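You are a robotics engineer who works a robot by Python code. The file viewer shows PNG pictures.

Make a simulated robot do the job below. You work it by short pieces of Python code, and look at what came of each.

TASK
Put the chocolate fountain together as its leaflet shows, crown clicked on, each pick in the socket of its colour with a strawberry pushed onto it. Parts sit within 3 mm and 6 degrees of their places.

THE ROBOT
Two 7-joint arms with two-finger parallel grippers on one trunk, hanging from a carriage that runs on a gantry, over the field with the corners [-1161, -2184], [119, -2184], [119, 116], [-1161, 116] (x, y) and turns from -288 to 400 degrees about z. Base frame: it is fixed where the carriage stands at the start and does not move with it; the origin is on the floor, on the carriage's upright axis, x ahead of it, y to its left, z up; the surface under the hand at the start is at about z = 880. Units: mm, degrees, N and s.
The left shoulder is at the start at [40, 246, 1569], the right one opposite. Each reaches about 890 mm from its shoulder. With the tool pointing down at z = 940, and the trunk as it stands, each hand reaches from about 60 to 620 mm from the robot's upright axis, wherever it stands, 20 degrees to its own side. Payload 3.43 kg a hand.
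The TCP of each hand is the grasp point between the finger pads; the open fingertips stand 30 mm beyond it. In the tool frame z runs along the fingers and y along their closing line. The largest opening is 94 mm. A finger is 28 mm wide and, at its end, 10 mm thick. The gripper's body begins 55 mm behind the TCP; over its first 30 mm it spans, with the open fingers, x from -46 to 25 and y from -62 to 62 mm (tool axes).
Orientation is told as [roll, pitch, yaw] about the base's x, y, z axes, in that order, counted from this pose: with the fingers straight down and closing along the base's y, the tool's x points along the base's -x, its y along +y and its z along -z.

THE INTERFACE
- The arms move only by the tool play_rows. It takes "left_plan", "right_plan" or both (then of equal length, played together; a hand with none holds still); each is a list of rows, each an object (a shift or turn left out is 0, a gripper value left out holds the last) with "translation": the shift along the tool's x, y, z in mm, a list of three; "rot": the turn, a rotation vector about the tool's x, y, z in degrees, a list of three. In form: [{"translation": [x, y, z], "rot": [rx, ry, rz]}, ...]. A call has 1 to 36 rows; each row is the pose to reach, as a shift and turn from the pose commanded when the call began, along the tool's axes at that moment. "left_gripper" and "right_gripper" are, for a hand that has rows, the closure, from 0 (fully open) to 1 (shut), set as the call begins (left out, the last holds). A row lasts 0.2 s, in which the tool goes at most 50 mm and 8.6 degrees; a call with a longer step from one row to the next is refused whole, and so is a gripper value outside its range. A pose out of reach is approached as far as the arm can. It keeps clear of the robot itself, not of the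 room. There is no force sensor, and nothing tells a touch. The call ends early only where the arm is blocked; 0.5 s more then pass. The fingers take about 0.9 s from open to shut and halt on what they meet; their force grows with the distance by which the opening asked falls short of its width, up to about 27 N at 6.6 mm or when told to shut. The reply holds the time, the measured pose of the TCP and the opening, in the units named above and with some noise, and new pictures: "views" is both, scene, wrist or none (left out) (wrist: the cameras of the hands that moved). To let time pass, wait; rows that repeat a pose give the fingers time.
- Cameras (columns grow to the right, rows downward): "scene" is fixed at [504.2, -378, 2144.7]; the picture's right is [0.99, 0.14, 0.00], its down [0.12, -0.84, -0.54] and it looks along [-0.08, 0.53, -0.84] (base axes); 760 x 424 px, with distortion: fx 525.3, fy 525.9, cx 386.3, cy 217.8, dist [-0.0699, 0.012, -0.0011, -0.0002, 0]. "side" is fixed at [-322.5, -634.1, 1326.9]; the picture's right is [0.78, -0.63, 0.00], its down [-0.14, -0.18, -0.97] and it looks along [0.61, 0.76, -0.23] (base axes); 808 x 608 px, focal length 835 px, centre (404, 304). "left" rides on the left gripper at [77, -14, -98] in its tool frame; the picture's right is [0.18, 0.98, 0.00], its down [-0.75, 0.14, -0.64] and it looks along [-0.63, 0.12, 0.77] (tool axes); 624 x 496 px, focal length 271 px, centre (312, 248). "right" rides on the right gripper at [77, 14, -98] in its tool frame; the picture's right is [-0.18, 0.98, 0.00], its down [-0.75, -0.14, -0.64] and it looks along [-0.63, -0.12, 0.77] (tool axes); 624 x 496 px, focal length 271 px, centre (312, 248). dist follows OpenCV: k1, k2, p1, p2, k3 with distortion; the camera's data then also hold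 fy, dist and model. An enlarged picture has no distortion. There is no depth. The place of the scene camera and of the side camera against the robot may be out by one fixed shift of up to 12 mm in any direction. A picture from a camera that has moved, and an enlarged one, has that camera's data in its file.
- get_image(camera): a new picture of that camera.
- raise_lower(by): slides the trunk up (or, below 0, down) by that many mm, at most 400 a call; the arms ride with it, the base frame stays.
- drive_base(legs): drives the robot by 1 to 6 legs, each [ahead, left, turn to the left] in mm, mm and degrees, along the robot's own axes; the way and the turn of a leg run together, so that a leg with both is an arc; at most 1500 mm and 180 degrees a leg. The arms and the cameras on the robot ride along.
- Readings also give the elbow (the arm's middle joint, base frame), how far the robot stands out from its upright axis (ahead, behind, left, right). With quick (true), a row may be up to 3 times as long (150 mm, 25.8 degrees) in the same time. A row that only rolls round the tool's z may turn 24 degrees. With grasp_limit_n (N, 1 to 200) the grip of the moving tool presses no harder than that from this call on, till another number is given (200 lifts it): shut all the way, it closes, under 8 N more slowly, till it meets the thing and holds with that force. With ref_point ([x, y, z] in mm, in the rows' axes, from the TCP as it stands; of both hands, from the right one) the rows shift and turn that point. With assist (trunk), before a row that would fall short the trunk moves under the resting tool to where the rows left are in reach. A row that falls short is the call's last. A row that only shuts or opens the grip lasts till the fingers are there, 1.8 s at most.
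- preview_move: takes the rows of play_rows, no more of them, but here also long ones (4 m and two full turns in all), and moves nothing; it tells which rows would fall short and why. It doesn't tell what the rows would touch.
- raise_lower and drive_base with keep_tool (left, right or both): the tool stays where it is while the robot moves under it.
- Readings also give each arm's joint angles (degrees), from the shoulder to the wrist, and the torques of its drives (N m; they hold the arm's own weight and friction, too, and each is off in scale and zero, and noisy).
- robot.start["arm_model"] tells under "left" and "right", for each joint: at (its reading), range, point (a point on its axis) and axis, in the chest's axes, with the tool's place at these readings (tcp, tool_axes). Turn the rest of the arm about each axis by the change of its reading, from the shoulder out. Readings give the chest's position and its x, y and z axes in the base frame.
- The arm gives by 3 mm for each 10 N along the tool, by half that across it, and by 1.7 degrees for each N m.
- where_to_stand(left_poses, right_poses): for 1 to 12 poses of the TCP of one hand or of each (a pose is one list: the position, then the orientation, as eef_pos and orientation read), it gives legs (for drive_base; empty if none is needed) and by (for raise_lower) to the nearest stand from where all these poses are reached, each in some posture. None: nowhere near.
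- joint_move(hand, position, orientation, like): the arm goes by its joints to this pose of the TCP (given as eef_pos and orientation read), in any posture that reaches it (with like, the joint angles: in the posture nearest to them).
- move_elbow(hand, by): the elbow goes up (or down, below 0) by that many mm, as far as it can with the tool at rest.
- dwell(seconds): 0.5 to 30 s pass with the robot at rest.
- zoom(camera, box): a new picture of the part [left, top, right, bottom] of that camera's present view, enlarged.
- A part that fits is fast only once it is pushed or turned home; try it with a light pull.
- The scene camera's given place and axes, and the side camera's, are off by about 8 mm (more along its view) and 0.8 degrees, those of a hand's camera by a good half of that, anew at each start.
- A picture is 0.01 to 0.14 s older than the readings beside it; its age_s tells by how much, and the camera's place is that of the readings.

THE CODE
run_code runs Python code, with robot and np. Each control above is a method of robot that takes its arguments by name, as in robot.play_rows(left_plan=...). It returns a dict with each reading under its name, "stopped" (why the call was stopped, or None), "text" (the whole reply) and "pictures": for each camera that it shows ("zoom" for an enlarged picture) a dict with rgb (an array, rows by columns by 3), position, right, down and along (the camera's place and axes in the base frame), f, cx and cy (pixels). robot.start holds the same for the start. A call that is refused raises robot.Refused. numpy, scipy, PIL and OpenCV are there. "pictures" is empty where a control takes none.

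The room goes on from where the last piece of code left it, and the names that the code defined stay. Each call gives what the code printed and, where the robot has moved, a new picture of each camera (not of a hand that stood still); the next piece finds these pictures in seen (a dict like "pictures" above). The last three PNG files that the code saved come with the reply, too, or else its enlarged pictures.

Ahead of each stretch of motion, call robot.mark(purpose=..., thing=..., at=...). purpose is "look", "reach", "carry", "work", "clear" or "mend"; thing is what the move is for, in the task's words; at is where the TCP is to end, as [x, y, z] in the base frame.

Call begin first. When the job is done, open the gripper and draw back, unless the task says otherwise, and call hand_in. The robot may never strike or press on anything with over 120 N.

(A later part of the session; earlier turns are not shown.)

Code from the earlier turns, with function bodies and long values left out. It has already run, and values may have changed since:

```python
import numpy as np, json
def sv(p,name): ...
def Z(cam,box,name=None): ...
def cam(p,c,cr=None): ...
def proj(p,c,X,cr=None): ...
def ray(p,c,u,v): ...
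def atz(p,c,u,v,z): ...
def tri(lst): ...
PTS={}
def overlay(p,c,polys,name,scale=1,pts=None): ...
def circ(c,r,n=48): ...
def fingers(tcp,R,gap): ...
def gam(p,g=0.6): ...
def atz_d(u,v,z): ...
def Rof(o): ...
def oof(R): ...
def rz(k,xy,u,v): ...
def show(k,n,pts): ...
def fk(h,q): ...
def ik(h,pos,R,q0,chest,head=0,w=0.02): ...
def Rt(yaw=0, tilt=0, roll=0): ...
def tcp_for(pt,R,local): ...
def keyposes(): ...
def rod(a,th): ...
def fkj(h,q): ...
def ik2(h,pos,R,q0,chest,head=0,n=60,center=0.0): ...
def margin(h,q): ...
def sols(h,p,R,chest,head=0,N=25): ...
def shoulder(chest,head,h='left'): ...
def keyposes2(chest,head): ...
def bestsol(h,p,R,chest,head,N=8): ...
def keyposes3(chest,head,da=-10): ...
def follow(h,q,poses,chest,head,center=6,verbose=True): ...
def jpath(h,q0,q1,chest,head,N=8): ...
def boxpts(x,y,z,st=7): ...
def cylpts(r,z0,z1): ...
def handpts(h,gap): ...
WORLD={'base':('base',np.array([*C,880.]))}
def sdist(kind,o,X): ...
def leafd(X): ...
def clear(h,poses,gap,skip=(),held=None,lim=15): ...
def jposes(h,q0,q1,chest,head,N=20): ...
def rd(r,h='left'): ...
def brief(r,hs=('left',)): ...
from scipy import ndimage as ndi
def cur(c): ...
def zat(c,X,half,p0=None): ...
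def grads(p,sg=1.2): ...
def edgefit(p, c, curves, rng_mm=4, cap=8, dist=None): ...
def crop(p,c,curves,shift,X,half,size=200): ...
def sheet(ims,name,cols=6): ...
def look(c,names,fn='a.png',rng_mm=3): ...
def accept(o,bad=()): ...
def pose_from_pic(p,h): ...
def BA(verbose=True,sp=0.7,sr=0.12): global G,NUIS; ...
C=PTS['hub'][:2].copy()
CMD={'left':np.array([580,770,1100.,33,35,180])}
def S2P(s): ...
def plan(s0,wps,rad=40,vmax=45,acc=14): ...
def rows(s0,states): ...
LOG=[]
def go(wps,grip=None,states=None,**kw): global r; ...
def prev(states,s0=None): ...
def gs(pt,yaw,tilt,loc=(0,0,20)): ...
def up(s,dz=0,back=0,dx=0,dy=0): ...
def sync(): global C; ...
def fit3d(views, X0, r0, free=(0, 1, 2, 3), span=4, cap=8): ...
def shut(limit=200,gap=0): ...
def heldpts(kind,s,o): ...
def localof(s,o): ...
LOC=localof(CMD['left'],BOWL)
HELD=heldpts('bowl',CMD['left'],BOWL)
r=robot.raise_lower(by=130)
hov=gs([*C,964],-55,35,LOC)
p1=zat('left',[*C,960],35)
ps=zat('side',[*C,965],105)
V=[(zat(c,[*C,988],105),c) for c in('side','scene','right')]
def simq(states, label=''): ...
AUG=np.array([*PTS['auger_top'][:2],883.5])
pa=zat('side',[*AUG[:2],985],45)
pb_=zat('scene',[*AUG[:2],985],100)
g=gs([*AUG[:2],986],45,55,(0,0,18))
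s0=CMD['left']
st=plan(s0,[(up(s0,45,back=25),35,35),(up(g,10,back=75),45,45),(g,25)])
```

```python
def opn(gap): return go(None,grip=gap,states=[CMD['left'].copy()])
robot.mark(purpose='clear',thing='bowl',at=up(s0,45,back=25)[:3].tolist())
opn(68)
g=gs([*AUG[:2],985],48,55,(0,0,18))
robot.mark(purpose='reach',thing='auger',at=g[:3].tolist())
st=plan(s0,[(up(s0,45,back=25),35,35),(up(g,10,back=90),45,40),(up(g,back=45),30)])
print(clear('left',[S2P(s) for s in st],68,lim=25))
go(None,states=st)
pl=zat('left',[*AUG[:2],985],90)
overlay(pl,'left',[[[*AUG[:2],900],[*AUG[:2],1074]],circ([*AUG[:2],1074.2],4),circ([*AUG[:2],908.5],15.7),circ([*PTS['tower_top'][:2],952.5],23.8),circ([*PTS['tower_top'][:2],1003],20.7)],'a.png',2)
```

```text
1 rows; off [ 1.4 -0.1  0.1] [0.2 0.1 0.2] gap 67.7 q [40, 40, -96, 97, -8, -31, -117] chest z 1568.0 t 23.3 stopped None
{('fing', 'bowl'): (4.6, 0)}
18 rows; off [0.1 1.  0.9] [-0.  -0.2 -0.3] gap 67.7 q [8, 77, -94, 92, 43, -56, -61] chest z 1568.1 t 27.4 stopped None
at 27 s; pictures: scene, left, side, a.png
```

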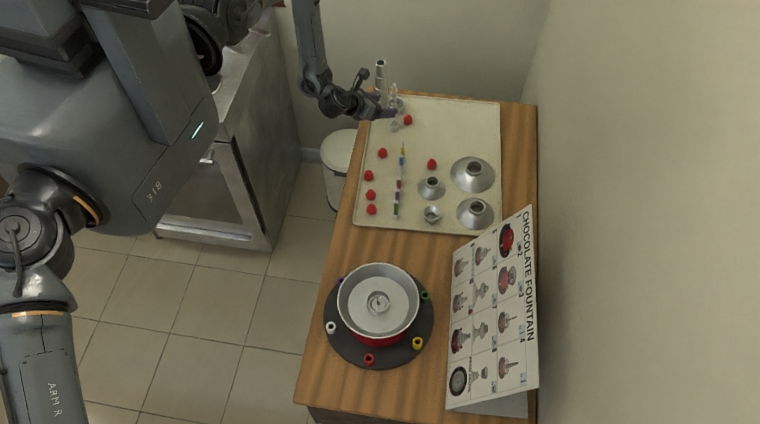

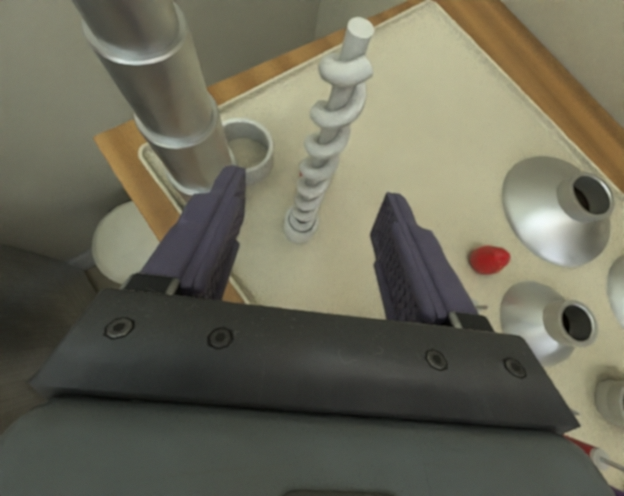

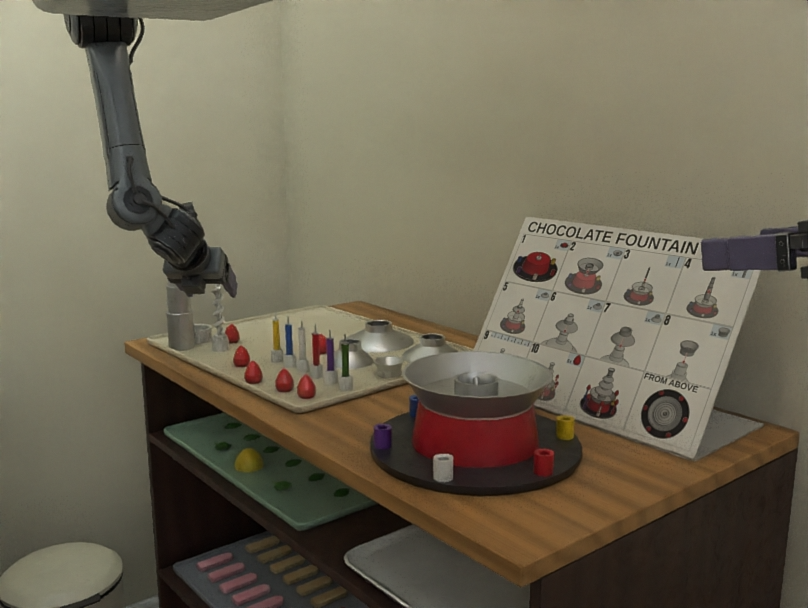

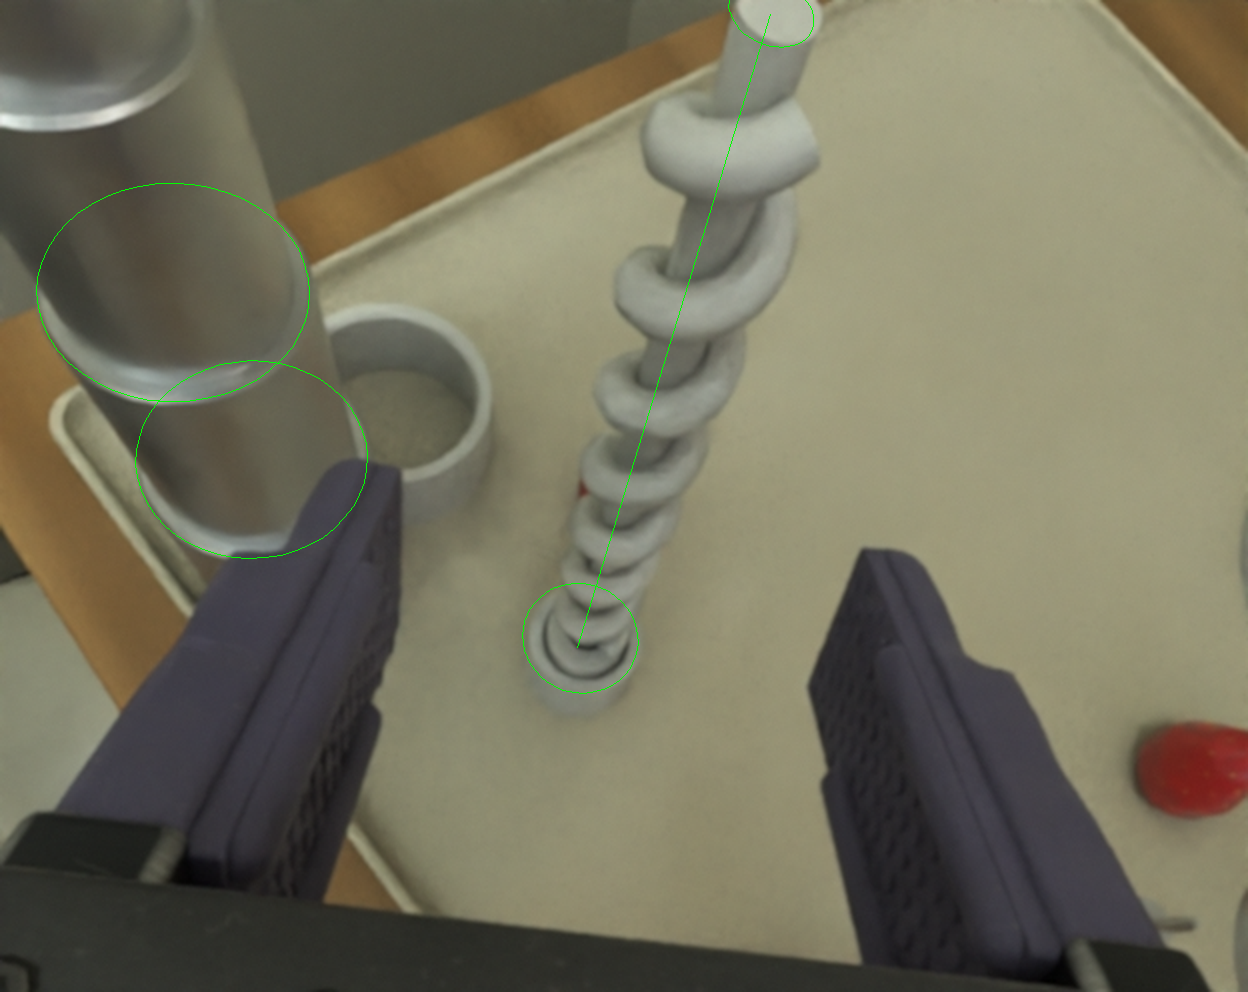

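```python
AUG[:2]+=[0.8,-0.7]
g=gs([*AUG[:2],985],48,55,(0,0,18))
go([(g,25)],grip=40)
shut()
pl=zat('left',[*AUG[:2],985],45); sv(pl,'a.png')
sv(zat('scene',[*AUG[:2],985],100),'b.png')
```

```text
3 rows; off [ 1.1  0.2 -0.4] [-0.  -0.2 -0.3] gap 39.8 q [12, 73, -94, 82, 34, -52, -53] chest z 1568.8 t 28.5 stopped None
1 rows; off [ 1.   0.4 -0. ] [-0.  -0.2 -0.3] gap 20.3 q [12, 73, -94, 82, 34, -52, -53] chest z 1568.8 t 29.2 stopped None
at 29 s; pictures: scene, left, side, a.png, b.png
```

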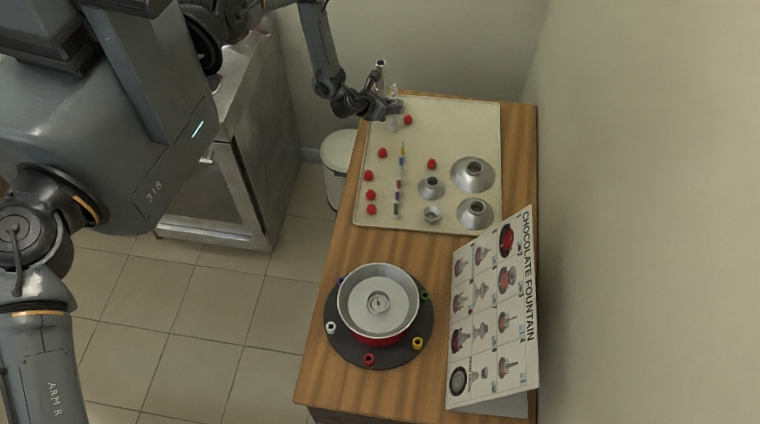

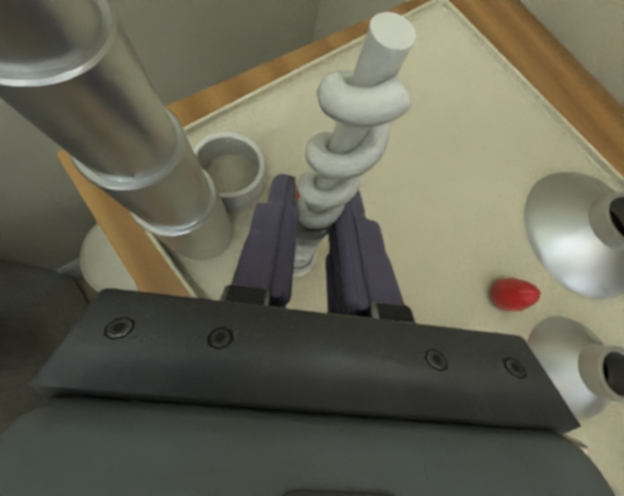

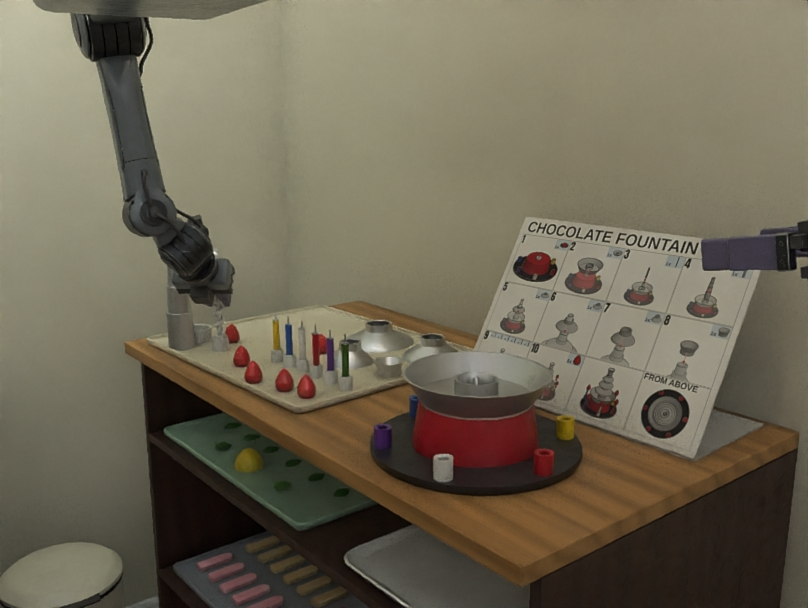

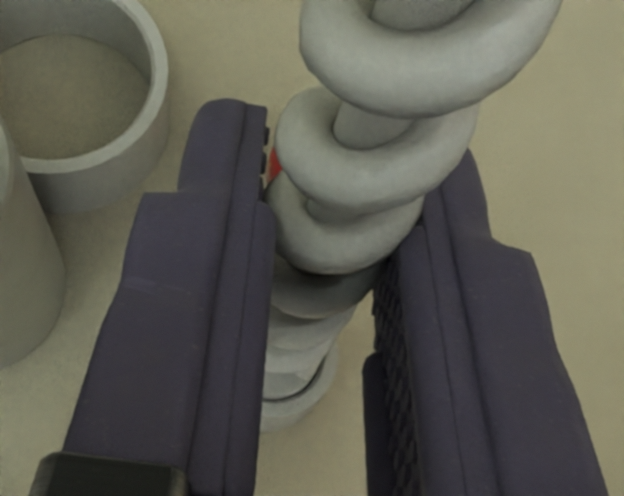

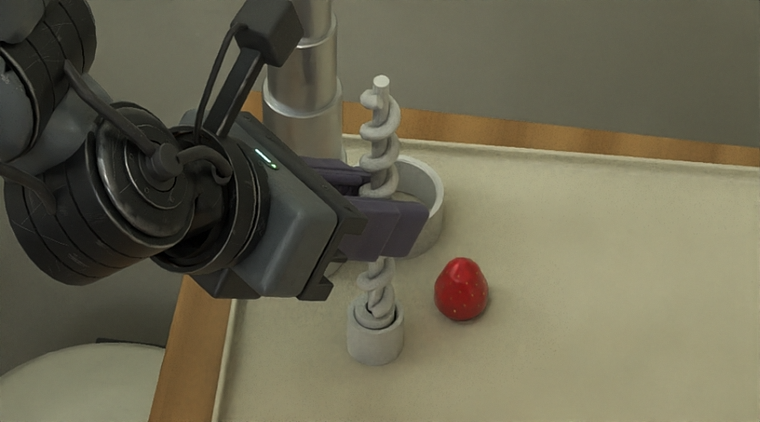

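```python
s0=CMD['left'].copy(); LOC=localof(s0,AUG); HELD=heldpts('auger',s0,AUG)
YF=-55
hov=gs([*C,986],YF,55,LOC)
st=plan(s0,[(up(s0,32),18,0),(up(s0,135),40,70),(gs([*C,1022],YF,55,LOC),45,25),(hov,18)])
print(len(st),clear('left',[S2P(s) for s in st],20,skip=['auger','aholder'],held=HELD,lim=25)); simq(st); prev(st)
print([ (S2P(s)[0]+S2P(s)[1]@LOC).round() for s in st])
```

```text
20 {('held', 'tray'): (14.9, 0), ('held', 'base'): (5.0, 19), ('held', 'bowl'): (6.0, 19)}
 end q [  25.   51.  -82.  113.    8.  -24. -135.] margin 17 err 0.0
every row is in reach
[array([367., 748., 899.]), array([367., 748., 917.]), array([367., 748., 942.]), array([367., 747., 980.]), array([ 370.,  721., 1011.]), array([ 376.,  678., 1019.]), array([ 381.,  632., 1019.]), array([ 386.,  586., 1019.]), array([ 390.,  540., 1020.]), array([ 395.,  494., 1020.]), array([ 399.,  447., 1020.]), array([ 403.,  401., 1020.]), array([ 407.,  355., 1021.]), array([ 410.,  309., 1021.]), array([ 414.,  263., 1021.]), array([ 417.,  217., 1021.]), array([ 419.,  172., 1022.]), array([ 422.,  132., 1020.]), array([ 422.,  119., 1000.]), array([422., 119., 986.])]
at 29 s; pictures: scene, side
```

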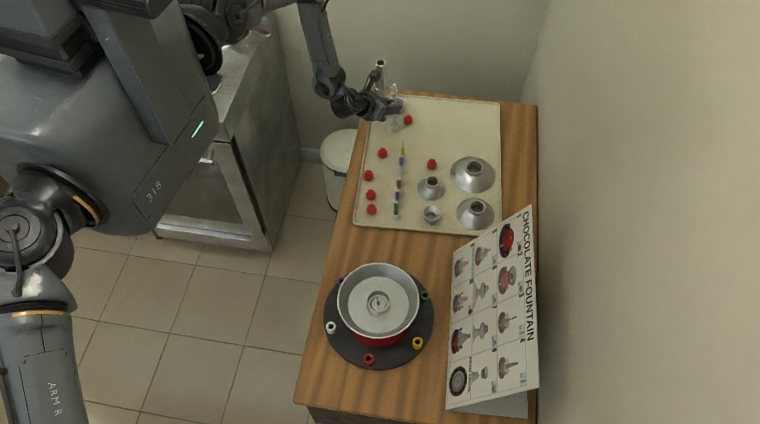

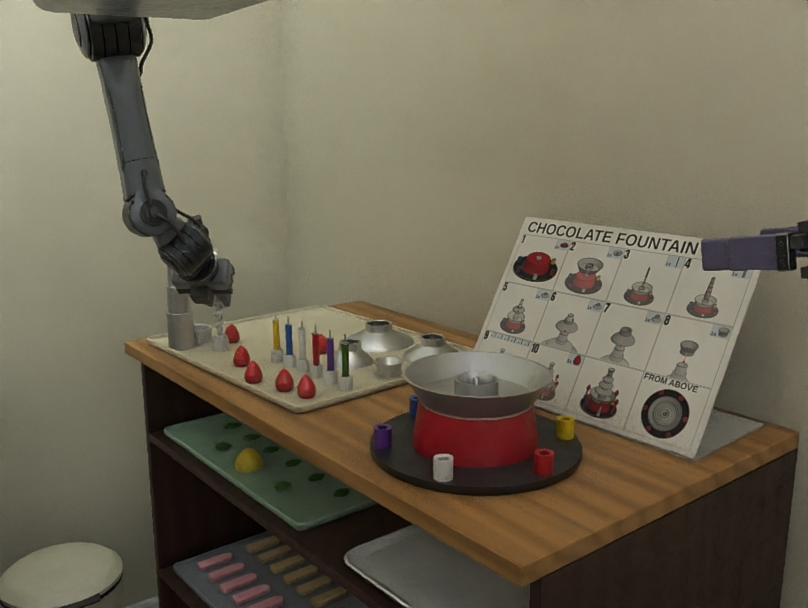

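```python
robot.mark(purpose='carry',thing='auger',at=gs([*C,955],YF,55,LOC)[:3].tolist())
go(None,states=st)
def vline(xy,z0,z1): return [[xy[0],xy[1],z] for z in np.linspace(z0,z1,12)]
def silh(p,xy,r0,z0,z1,r1=None,n=24):
    d=np.array(xy[:2])-p['position'][:2]; D=np.linalg.norm(d); d/=D; nn=np.array([d[1],-d[0]]); r1=r0 if r1 is None else r1
    return [np.array([[*(np.array(xy[:2])+rr*(s*nn*np.sqrt(1-(rr/D)**2)-d*rr/D)),z] for rr,z in zip(np.linspace(r0,r1,n),np.linspace(z0,z1,n))]) for s in(1,-1)]
def lat(p,c,xy,r0,z0,z1,span=4,r1=None,cap=6):
    # sideways offset (mm, to the camera's right) of an upright cylinder from xy, by its two outline edges
    gx,gy=grads(p); d=np.array(xy[:2])-p['position'][:2]; d/=np.linalg.norm(d); nn=np.array([d[1],-d[0]]); best=[]
    for dr in (-.5,-.25,0,.25,.5):
      for o in np.arange(-span,span+.01,.1):
        tot=[]
        for cv in silh(p,np.array(xy[:2])+o*nn,r0+dr,z0,z1,None if r1 is None else r1+dr):
            q=proj(p,c,cv); t=q[-1]-q[0]; t/=np.linalg.norm(t); co=[q[:,1]-.5,q[:,0]-.5]; e=0
            for k in range(3): e=e+(ndi.map_coordinates(gx[...,k],co,order=1)*t[1]-ndi.map_coordinates(gy[...,k],co,order=1)*t[0])**2
            tot.append(np.sqrt(np.sqrt(e/3).mean()))
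        best.append((tot[0]*tot[1],o,dr))
    s,o,dr=max(best); return o,nn,s,r0+dr
def compare(cams,A,B,half=35,fn='a.png',ctr=None):
    # A, B: (xy,r,z0,z1) of the held part and of the target; gives the held part's offset from the target
    N=[];b=[];ims=[]
    for c in cams:
        X=ctr if ctr is not None else [*B[0][:2],(A[2]+B[3])/2]
        p=zat(c,X,half); oa,nn,sa,ra=lat(p,c,*A); ob,nb,sb,rb=lat(p,c,*B)
        xa=np.array(A[0][:2])+oa*nn; xb=np.array(B[0][:2])+ob*nb
        print(f'{c}: held {oa:.1f} (r {ra:.1f}, s {sa:.1f}) target {ob:.1f} (r {rb:.1f}, s {sb:.1f}) dir {nn.round(2)}')
        N.append(nn);b.append((xa-xb)@nn)
        ims.append(crop(p,c,silh(p,xa,ra,*A[2:4])+silh(p,xb,rb,*B[2:4]),np.zeros(2),X,half,420))
    sheet(ims,fn,3); x=np.linalg.lstsq(np.array(N),np.array(b),rcond=None)[0]; print('offset',x.round(2),'res',(np.array(N)@x-b).round(2)); return x
x=compare(['side','right','scene'],(C,11,990,1012),(C,4,968,978))
```

```text
20 rows; off [-0.2 -0.6 -0.3] [0.1 0.1 0. ] gap 20.2 q [32, 52, -90, 112, 12, -24, -132] chest z 1568.4 t 33.8 stopped None
side: held 0.1 (r 10.5, s 5.2) target 0.7 (r 3.5, s 3.0) dir [ 0.71 -0.7 ]
right: held -1.7 (r 10.5, s 7.0) target -1.6 (r 3.5, s 7.1) dir [1.   0.04]
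scene: held 0.3 (r 10.5, s 8.4) target -3.1 (r 4.5, s 2.1) dir [0.99 0.16]
offset [1.46 2.68] res [-0.25  1.68 -1.52]
at 34 s; pictures: scene, left, side, a.png
```

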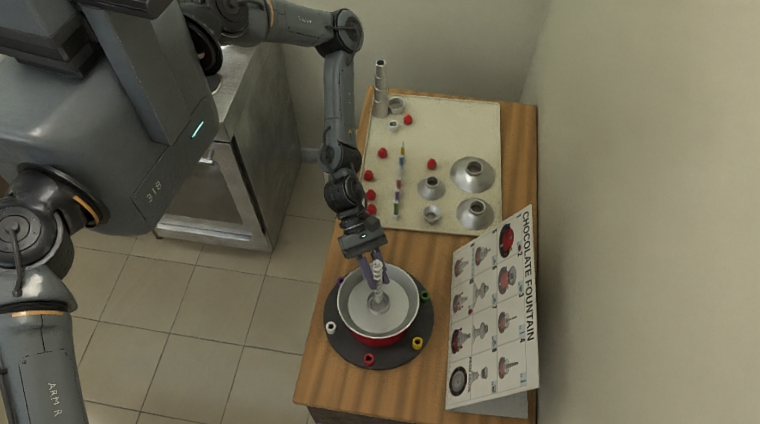

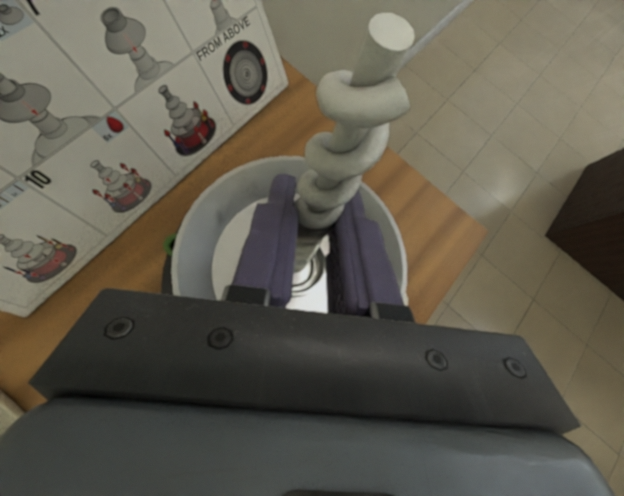

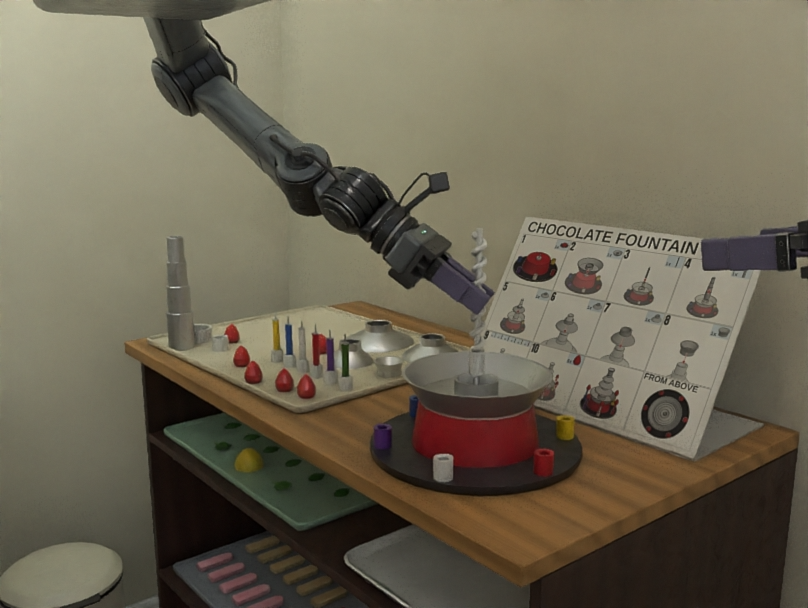

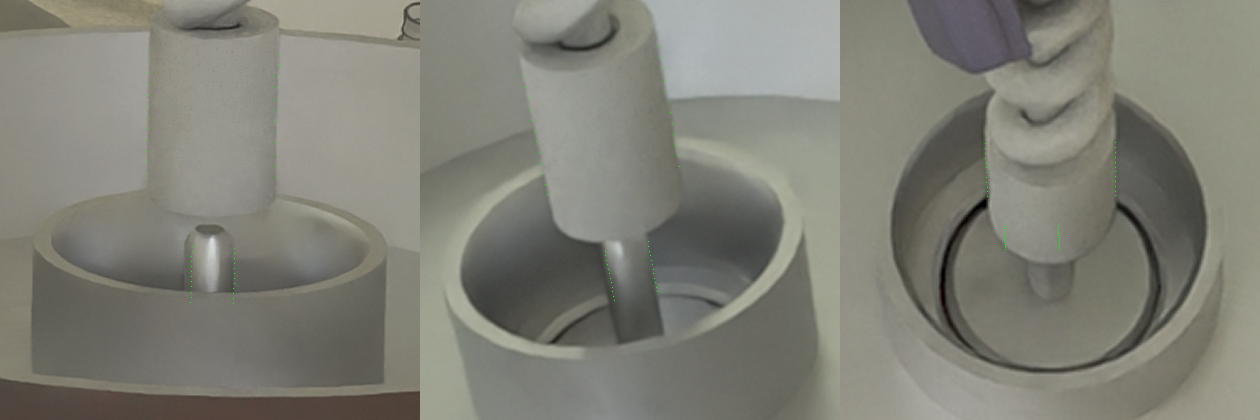

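```python
V=[(zat(c,[*C,1176],20),c) for c in('side','scene','right')]
print('top',fit3d(V,[*C,1176.7],4,free=(0,1,2),span=3))
s0=CMD['left'].copy()
go([(up(s0,-12),6,0),(up(s0,-32),10)])
V=[(zat(c,[*C,1145],20),c) for c in('side','scene','right')]
print('top',fit3d(V,[*C,1145.7],4,free=(0,1,2),span=3)); print(r['left_joint torques'],LOG[-2][1]['left_joint torques'])
sheet([crop(zat(c,[*C,970],35),c,[],np.zeros(2),[*C,970],35,420) for c in('side','right','scene')],'a.png',3)
```

```text
top (np.float64(14.701564785787035), array([ 422.72487068,  119.04499018, 1176.56251722,    4.        ]))
5 rows; off [-0.4 -0.9  2.4] [-0.2 -0.1 -0.1] gap 20.1 q [32, 49, -92, 107, 15, -21, -133] chest z 1568.3 t 35.1 stopped None
top (np.float64(13.893925882470313), array([ 420.5506889 ,  116.02078594, 1147.2963534 ,    4.        ]))
[8.7, 5.38, 3.83, 2.97, 0.67, 0.23, 0.21] [11.22, 5.58, 5.75, 5.73, 1.25, 0.9, 0.24]
at 35 s; pictures: scene, left, side, a.png
```

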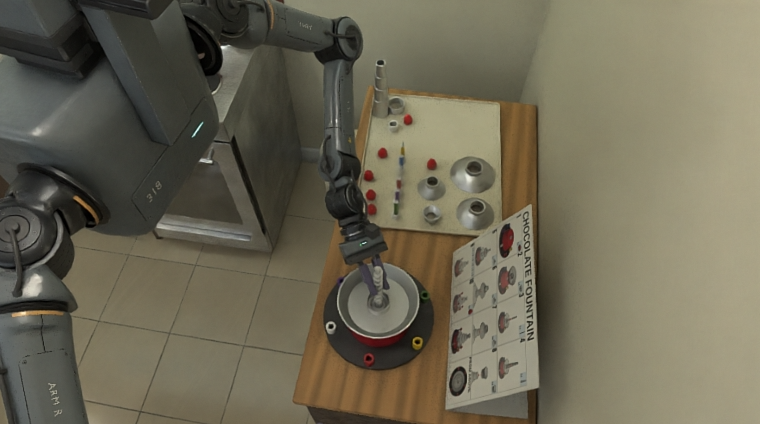

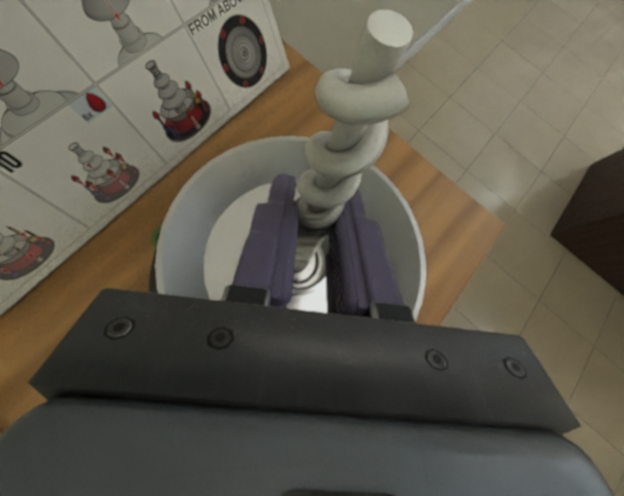

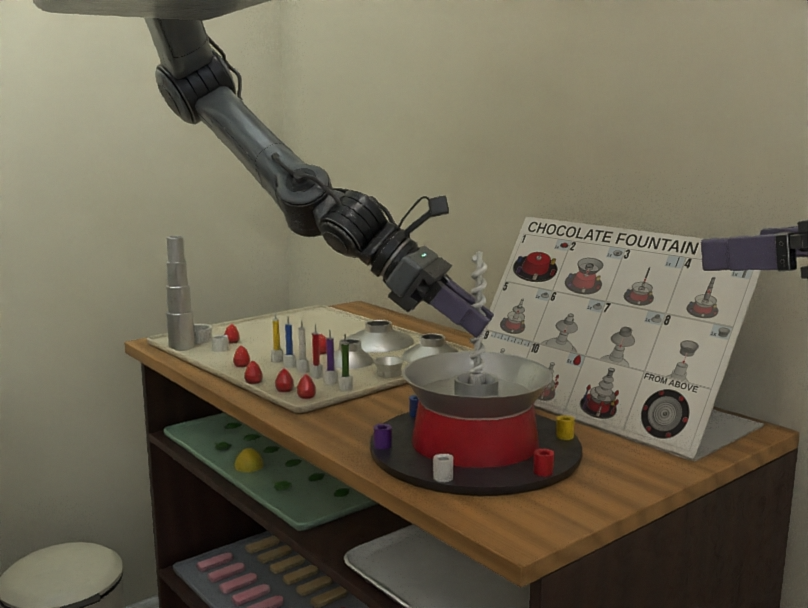

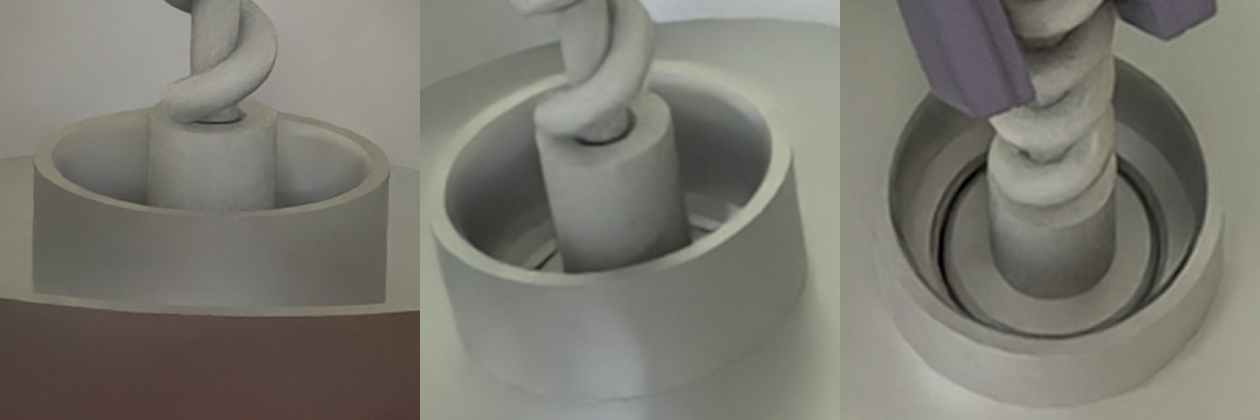

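```python
WORLD['auger'][1][:]=[*C,956.2]
TOW=np.array([*PTS['tower_top'][:2],883.5])+[0.5,-0.5,0]
s0=CMD['left'].copy()
g=gs([*TOW[:2],978],50,55,(0,0,21))
st=plan(s0,[(up(s0,back=75),35,35),(up(g,10,back=100),45,40),(up(g,back=55),30)])
print(len(st),clear('left',[S2P(s) for s in st+[g]],64,lim=25)); simq(st+[g]); prev(st)
robot.mark(purpose='clear',thing='auger',at=up(s0,back=75)[:3].tolist())
opn(64)
robot.mark(purpose='reach',thing='tower',at=g[:3].tolist())
go(None,states=st)
pl=zat('left',[*TOW[:2],1000],100)
overlay(pl,'left',[circ([*TOW[:2],z],r_) for z,r_ in[(952.5,23.8),(1003,20.7),(1048.5,17.8),(1094,14.7),(1094,11)]],'a.png',2)
V=[(zat(c,[*C,1147],20),c) for c in('side','scene','right')]
print('auger top',fit3d(V,[*C,1147],4,free=(0,1,2),span=4))
```

```text
18 {('fing', 'auger'): (21.8, 0), ('fing', 'tower'): (10.6, 18)}
 end q [-14.  73. -70.  75.  36. -43. -53.] margin 8 err 0.0
every row is in reach
1 rows; off [ 0.2  0.1 -0.8] [ 0.1 -0.  -0.1] gap 64.1 q [32, 49, -93, 107, 15, -21, -133] chest z 1569.1 t 36.3 stopped None
18 rows; off [ 0.9 -0.6 -0.3] [ 0.2 -0.1  0.1] gap 64.1 q [-6, 78, -87, 88, 45, -52, -55] chest z 1569.0 t 40.4 stopped None
auger top (np.float64(11.972221793347824), array([ 420.45984174,  116.15375186, 1147.25953802,    4.        ]))
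at 40 s; pictures: scene, left, side, a.png
```

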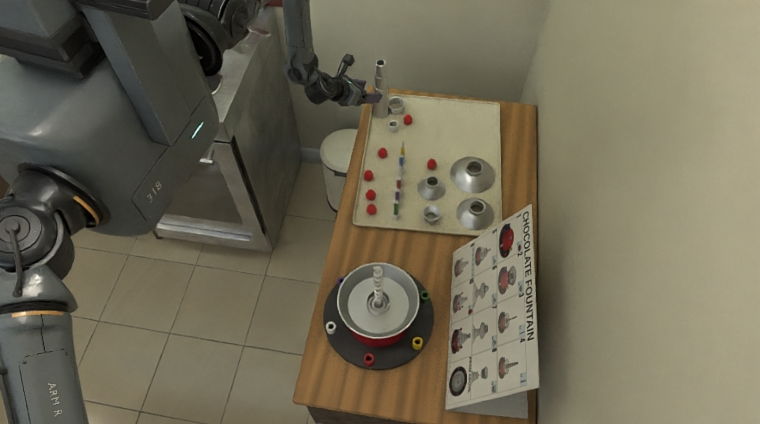

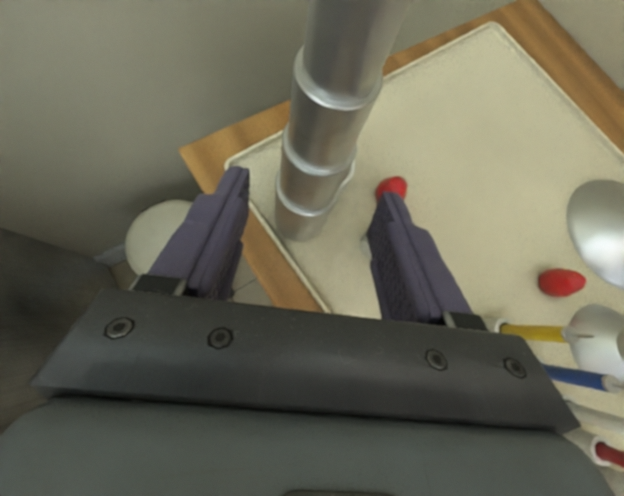

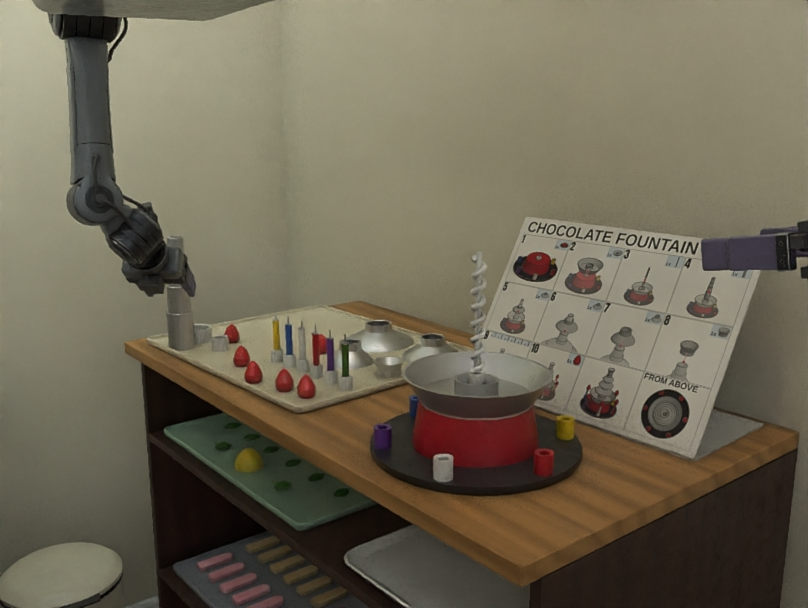

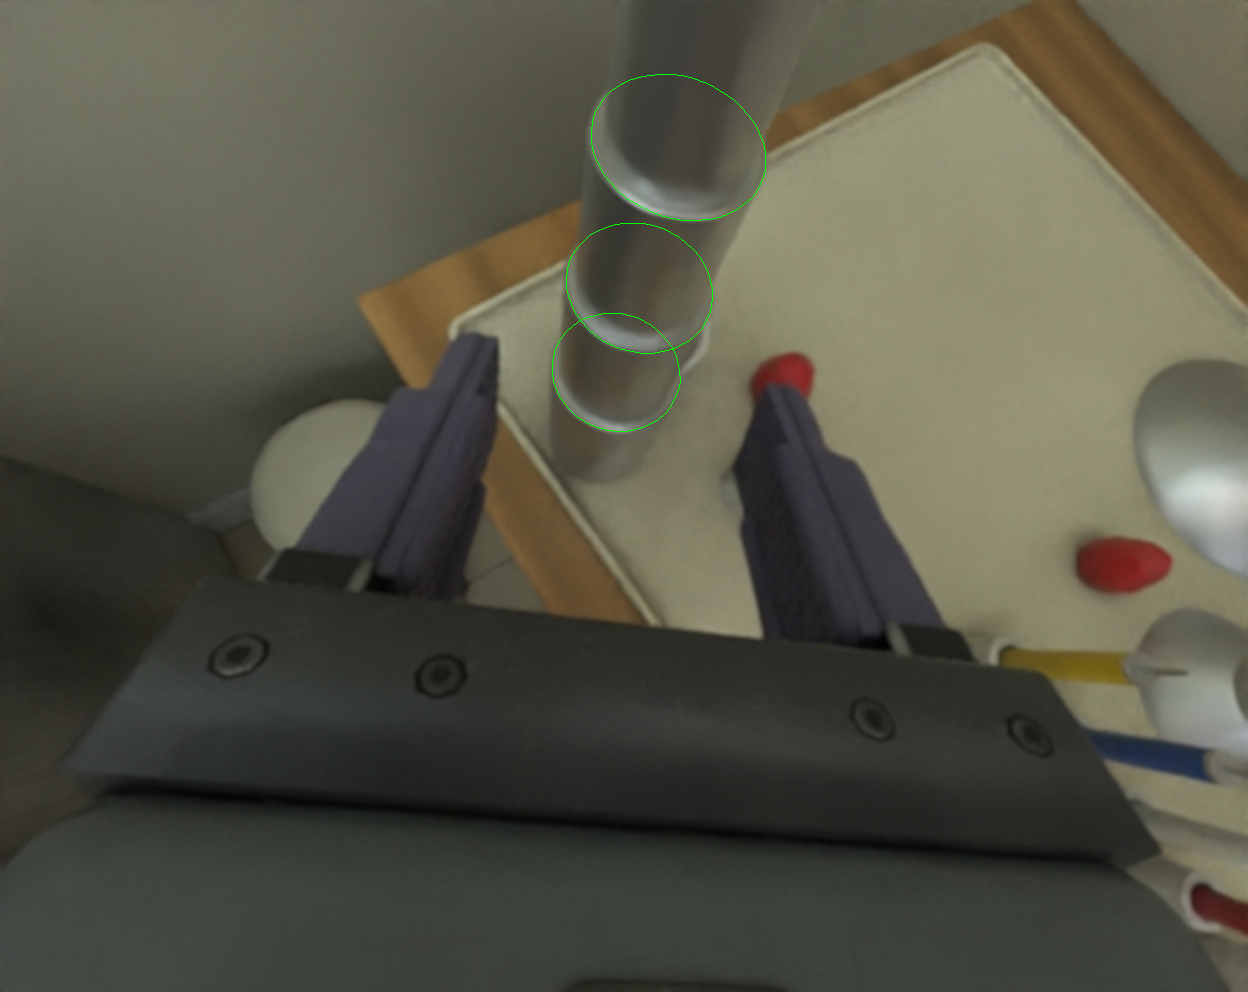

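```python
go([(g,25)]); shut()
AT=np.array([420.5,116.1,1147.3])
ims=[]
for c in('side','scene','right'):
    p=zat(c,[*C,1065],105); ims.append(crop(p,c,[vline(C,960,1150)],np.zeros(2),[*C,1065],105,420))
for c in('side','scene','right'):
    p=zat(c,AT,20); ims.append(crop(p,c,[circ(AT,4),circ([*C,1147.3],4)],np.zeros(2),AT,20,420))
sheet(ims,'a.png',3)
for c in ('side','right','scene'):
    p=zat(c,[*C,975],35); print(c,'foot',lat(p,c,C,10.7,972 if c!='side' else 976,985)[::2],'ring',lat(p,c,C,28.7,962,976)[::2])
    p=zat(c,AT,20); print(c,'top',lat(p,c,C,4,1141,1146.5,5)[::2])
```

```text
3 rows; off [ 1.6  0.2 -1. ] [ 0.2 -0.1 -0. ] gap 64.1 q [-3, 74, -83, 75, 35, -45, -48] chest z 1569.0 t 41.5 stopped None
1 rows; off [ 1.5  0.4 -0.8] [ 0.2 -0.1  0.1] gap 40.7 q [-3, 74, -83, 75, 35, -45, -48] chest z 1569.0 t 42.6 stopped None
side foot (np.float64(0.4000000000000039), np.float64(3.4199415513071463)) ring (np.float64(0.1000000000000032), np.float64(6.493848479101373))
side top (np.float64(0.19999999999998153), np.float64(2.9724528446720786))
right foot (np.float64(-1.8999999999999981), np.float64(9.678883135950482)) ring (np.float64(-2.5999999999999988), np.float64(7.921630687661581))
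right top (np.float64(-1.900000000000011), np.float64(3.5002491852378466))
scene foot (np.float64(-0.19999999999999662), np.float64(8.109202370333792)) ring (np.float64(1.7000000000000046), np.float64(4.605389277956341))
scene top (np.float64(1.199999999999978), np.float64(5.50031903336432))
at 43 s; pictures: scene, left, side, a.png
```

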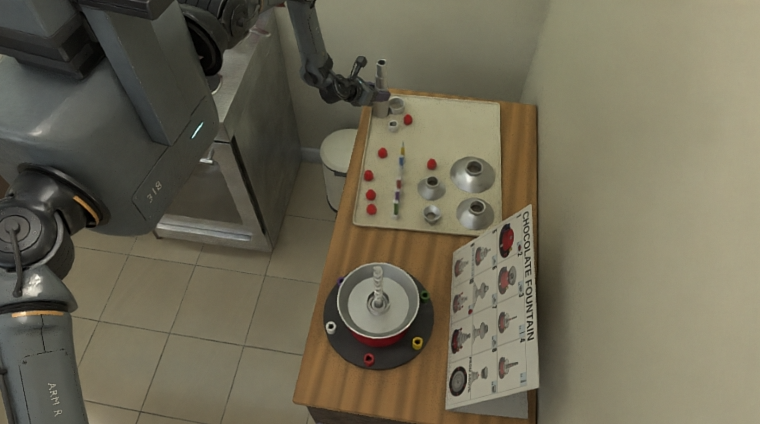

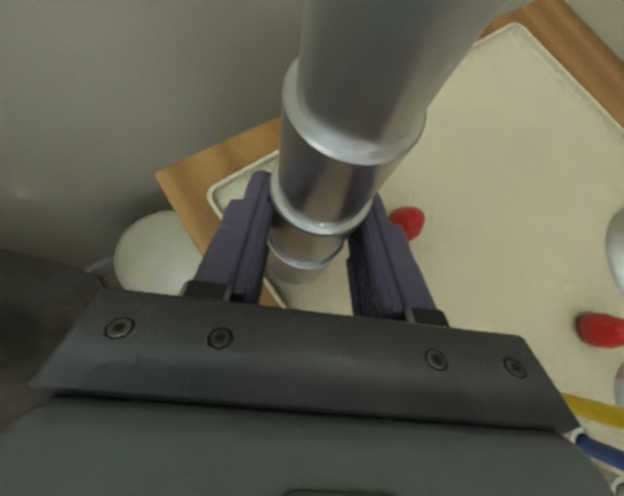

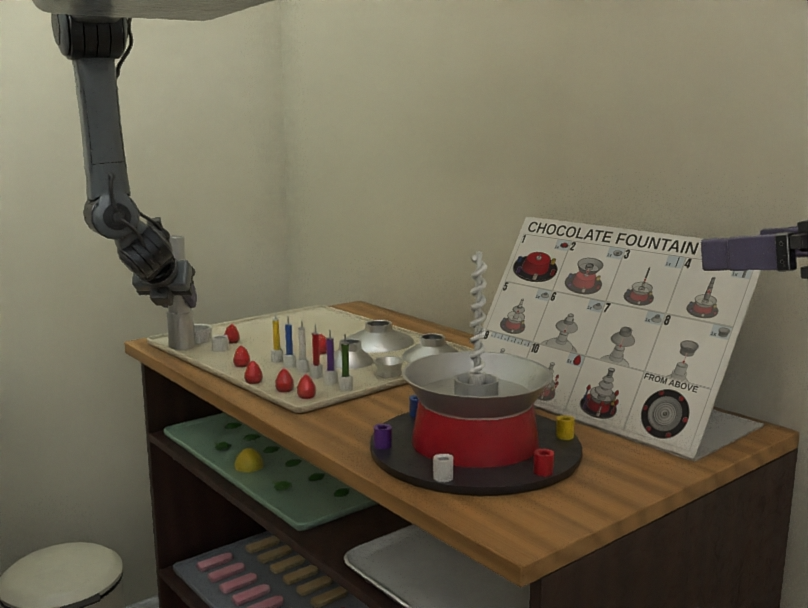

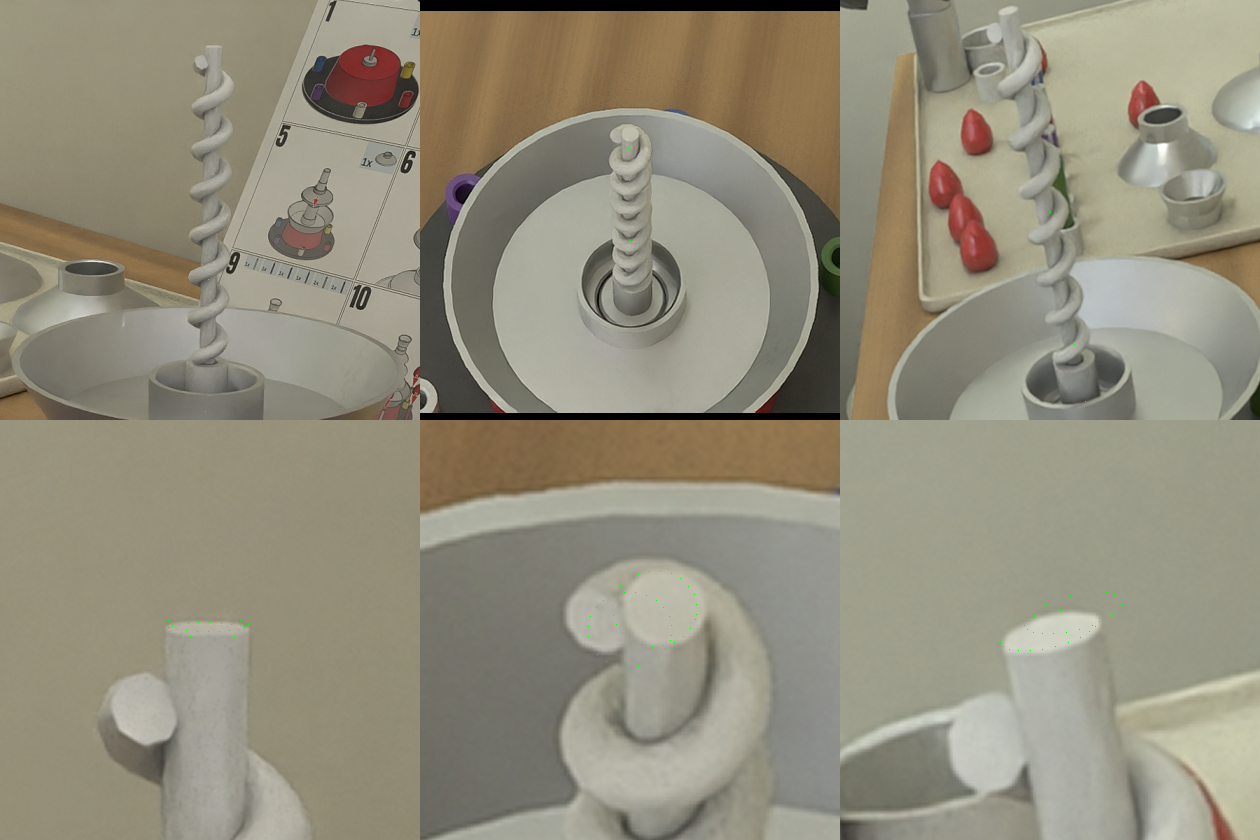

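```python
s0=CMD['left'].copy(); LOC=localof(s0,TOW); HELD=heldpts('tower',s0,TOW)
for YF in (-65,-75):
    hov=gs([*C,1154],YF,55,LOC)
    st=plan(s0,[(up(s0,20),18,0),(up(s0,150),40,70),(gs([440,330,1150],-25,55,LOC),45,80),(gs([*C,1180],YF,55,LOC),45,20),(hov,18)])
    print(len(st),clear('left',[S2P(s) for s in st],41,skip=['tower'],held=HELD,lim=25)); simq(st); prev(st)
print([ (S2P(s)[0]+S2P(s)[1]@LOC).round() for s in st])
```

```text
22 {('held', 'tray'): (14.8, 0), ('held', 'ring'): (1.6, 0), ('held', 'auger'): (6.8, 21)}
 end q [  26.   60.  -54.  133.  -28.  -26. -117.] margin 1 err 0.0
every row is in reach
23 {('held', 'tray'): (14.9, 0), ('held', 'ring'): (1.6, 0), ('held', 'auger'): (6.8, 22)}
 end q [  30.   60.  -53.  129.  -35.  -14. -119.] margin 2 err 0.0
every row is in reach
[array([318., 810., 899.]), array([318., 810., 921.]), array([318., 810., 955.]), array([319., 807., 995.]), array([ 325.,  785., 1030.]), array([ 336.,  746., 1049.]), array([ 348.,  703., 1060.]), array([ 360.,  659., 1070.]), array([ 371.,  615., 1081.]), array([ 382.,  571., 1092.]), array([ 393.,  527., 1102.]), array([ 404.,  483., 1113.]), array([ 415.,  439., 1124.]), array([ 425.,  395., 1134.]), array([ 433.,  350., 1144.]), array([ 436.,  308., 1152.]), array([ 436.,  271., 1158.]), array([ 433.,  237., 1163.]), array([ 430.,  202., 1168.]), array([ 427.,  168., 1173.]), array([ 424.,  137., 1177.]), array([ 423.,  119., 1168.]), array([ 422.,  119., 1154.])]
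at 43 s; pictures: scene, side
```

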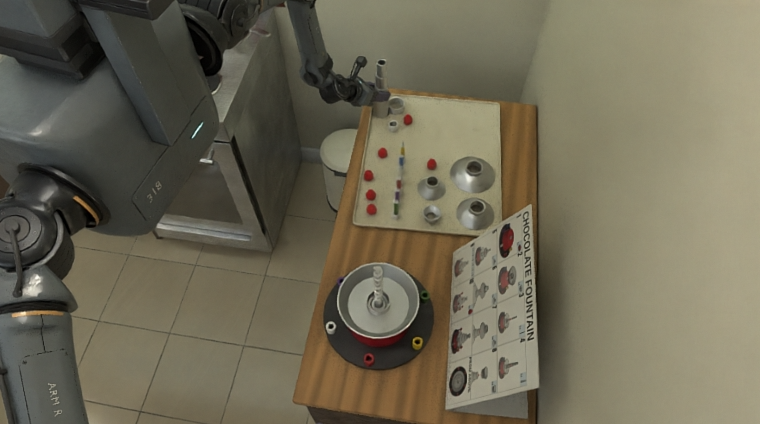

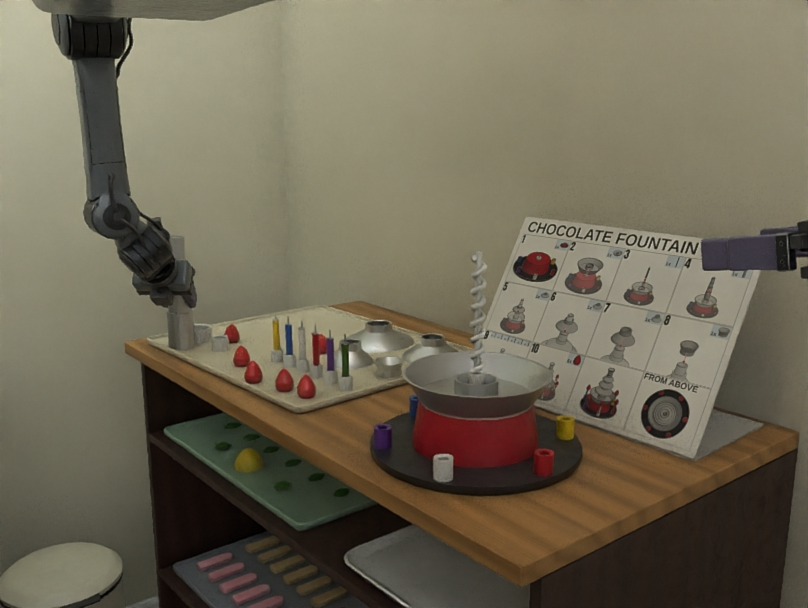

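```python
YF=-72
hov=gs([*C,1154],YF,55,LOC)
st=plan(s0,[(up(s0,20),18,0),(up(s0,140),40,70),(gs([490,400,1090],-25,55,LOC),45,100),(gs([*(C+[15,50]),1178],YF+3,55,LOC),45,25),(gs([*C,1178],YF,55,LOC),30,18),(hov,18)])
print(len(st),clear('left',[S2P(s) for s in st],41,skip=['tower'],held=HELD,lim=30)); simq(st)
print([ (S2P(s)[0]+S2P(s)[1]@LOC).round().tolist() for s in st[-8:]])
t=robot.preview_move(left_plan=rows(s0,st))['text']; print(t)
if t.startswith('every'):
    robot.mark(purpose='carry',thing='tower',at=gs([*C,956],YF,55,LOC)[:3].tolist())
    go(None,states=st)
    x=compare(['side','right'],(C,23.8,1160,1190),(C,4,1141,1146.5),half=40,ctr=[*C,1160])
    for c in('side','right','scene'):
        p=zat(c,[*C,1190],40); print(c,'low',lat(p,c,C,23.8,1158,1215)[::2])
    for c in('side','scene'):
        p=zat(c,[*C,1340],40); print(c,'top',lat(p,c,C,14.7,1325,1360,6)[::2])
```

```text
22 {('held', 'tray'): (15.1, 0), ('held', 'ring'): (1.6, 0), ('held', 'auger'): (6.8, 21)}
 end q [  28.   60.  -52.  130.  -34.  -17. -119.] margin 10 err 0.0
[[476.0, 343.0, 1112.0], [468.0, 300.0, 1128.0], [459.0, 257.0, 1144.0], [449.0, 215.0, 1160.0], [438.0, 174.0, 1175.0], [429.0, 141.0, 1178.0], [423.0, 120.0, 1168.0], [422.0, 119.0, 1154.0]]
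every row is in reach
22 rows; off [-0.8 -0.1 -0.4] [ 0.  -0.1  0.2] gap 40.7 q [29, 61, -55, 130, -32, -18, -118] chest z 1569.3 t 47.5 stopped None
side: held 0.3 (r 24.1, s 3.8) target 0.2 (r 4.0, s 4.2) dir [ 0.71 -0.7 ]
right: held -2.1 (r 24.1, s 6.6) target -1.8 (r 3.8, s 6.0) dir [1.   0.04]
offset [-0.28 -0.43] res [-0.  0.]
side low (np.float64(0.4000000000000039), np.float64(4.148909918650808))
right low (np.float64(-2.0999999999999983), np.float64(7.839250702254842))
scene low (np.float64(0.7000000000000046), np.float64(5.589957400940675))
side top (np.float64(1.7999999999999723), np.float64(7.290653085935114))
scene top (np.float64(0.7999999999999758), np.float64(8.613238182983595))
at 47 s; pictures: scene, left, side, a.png
```

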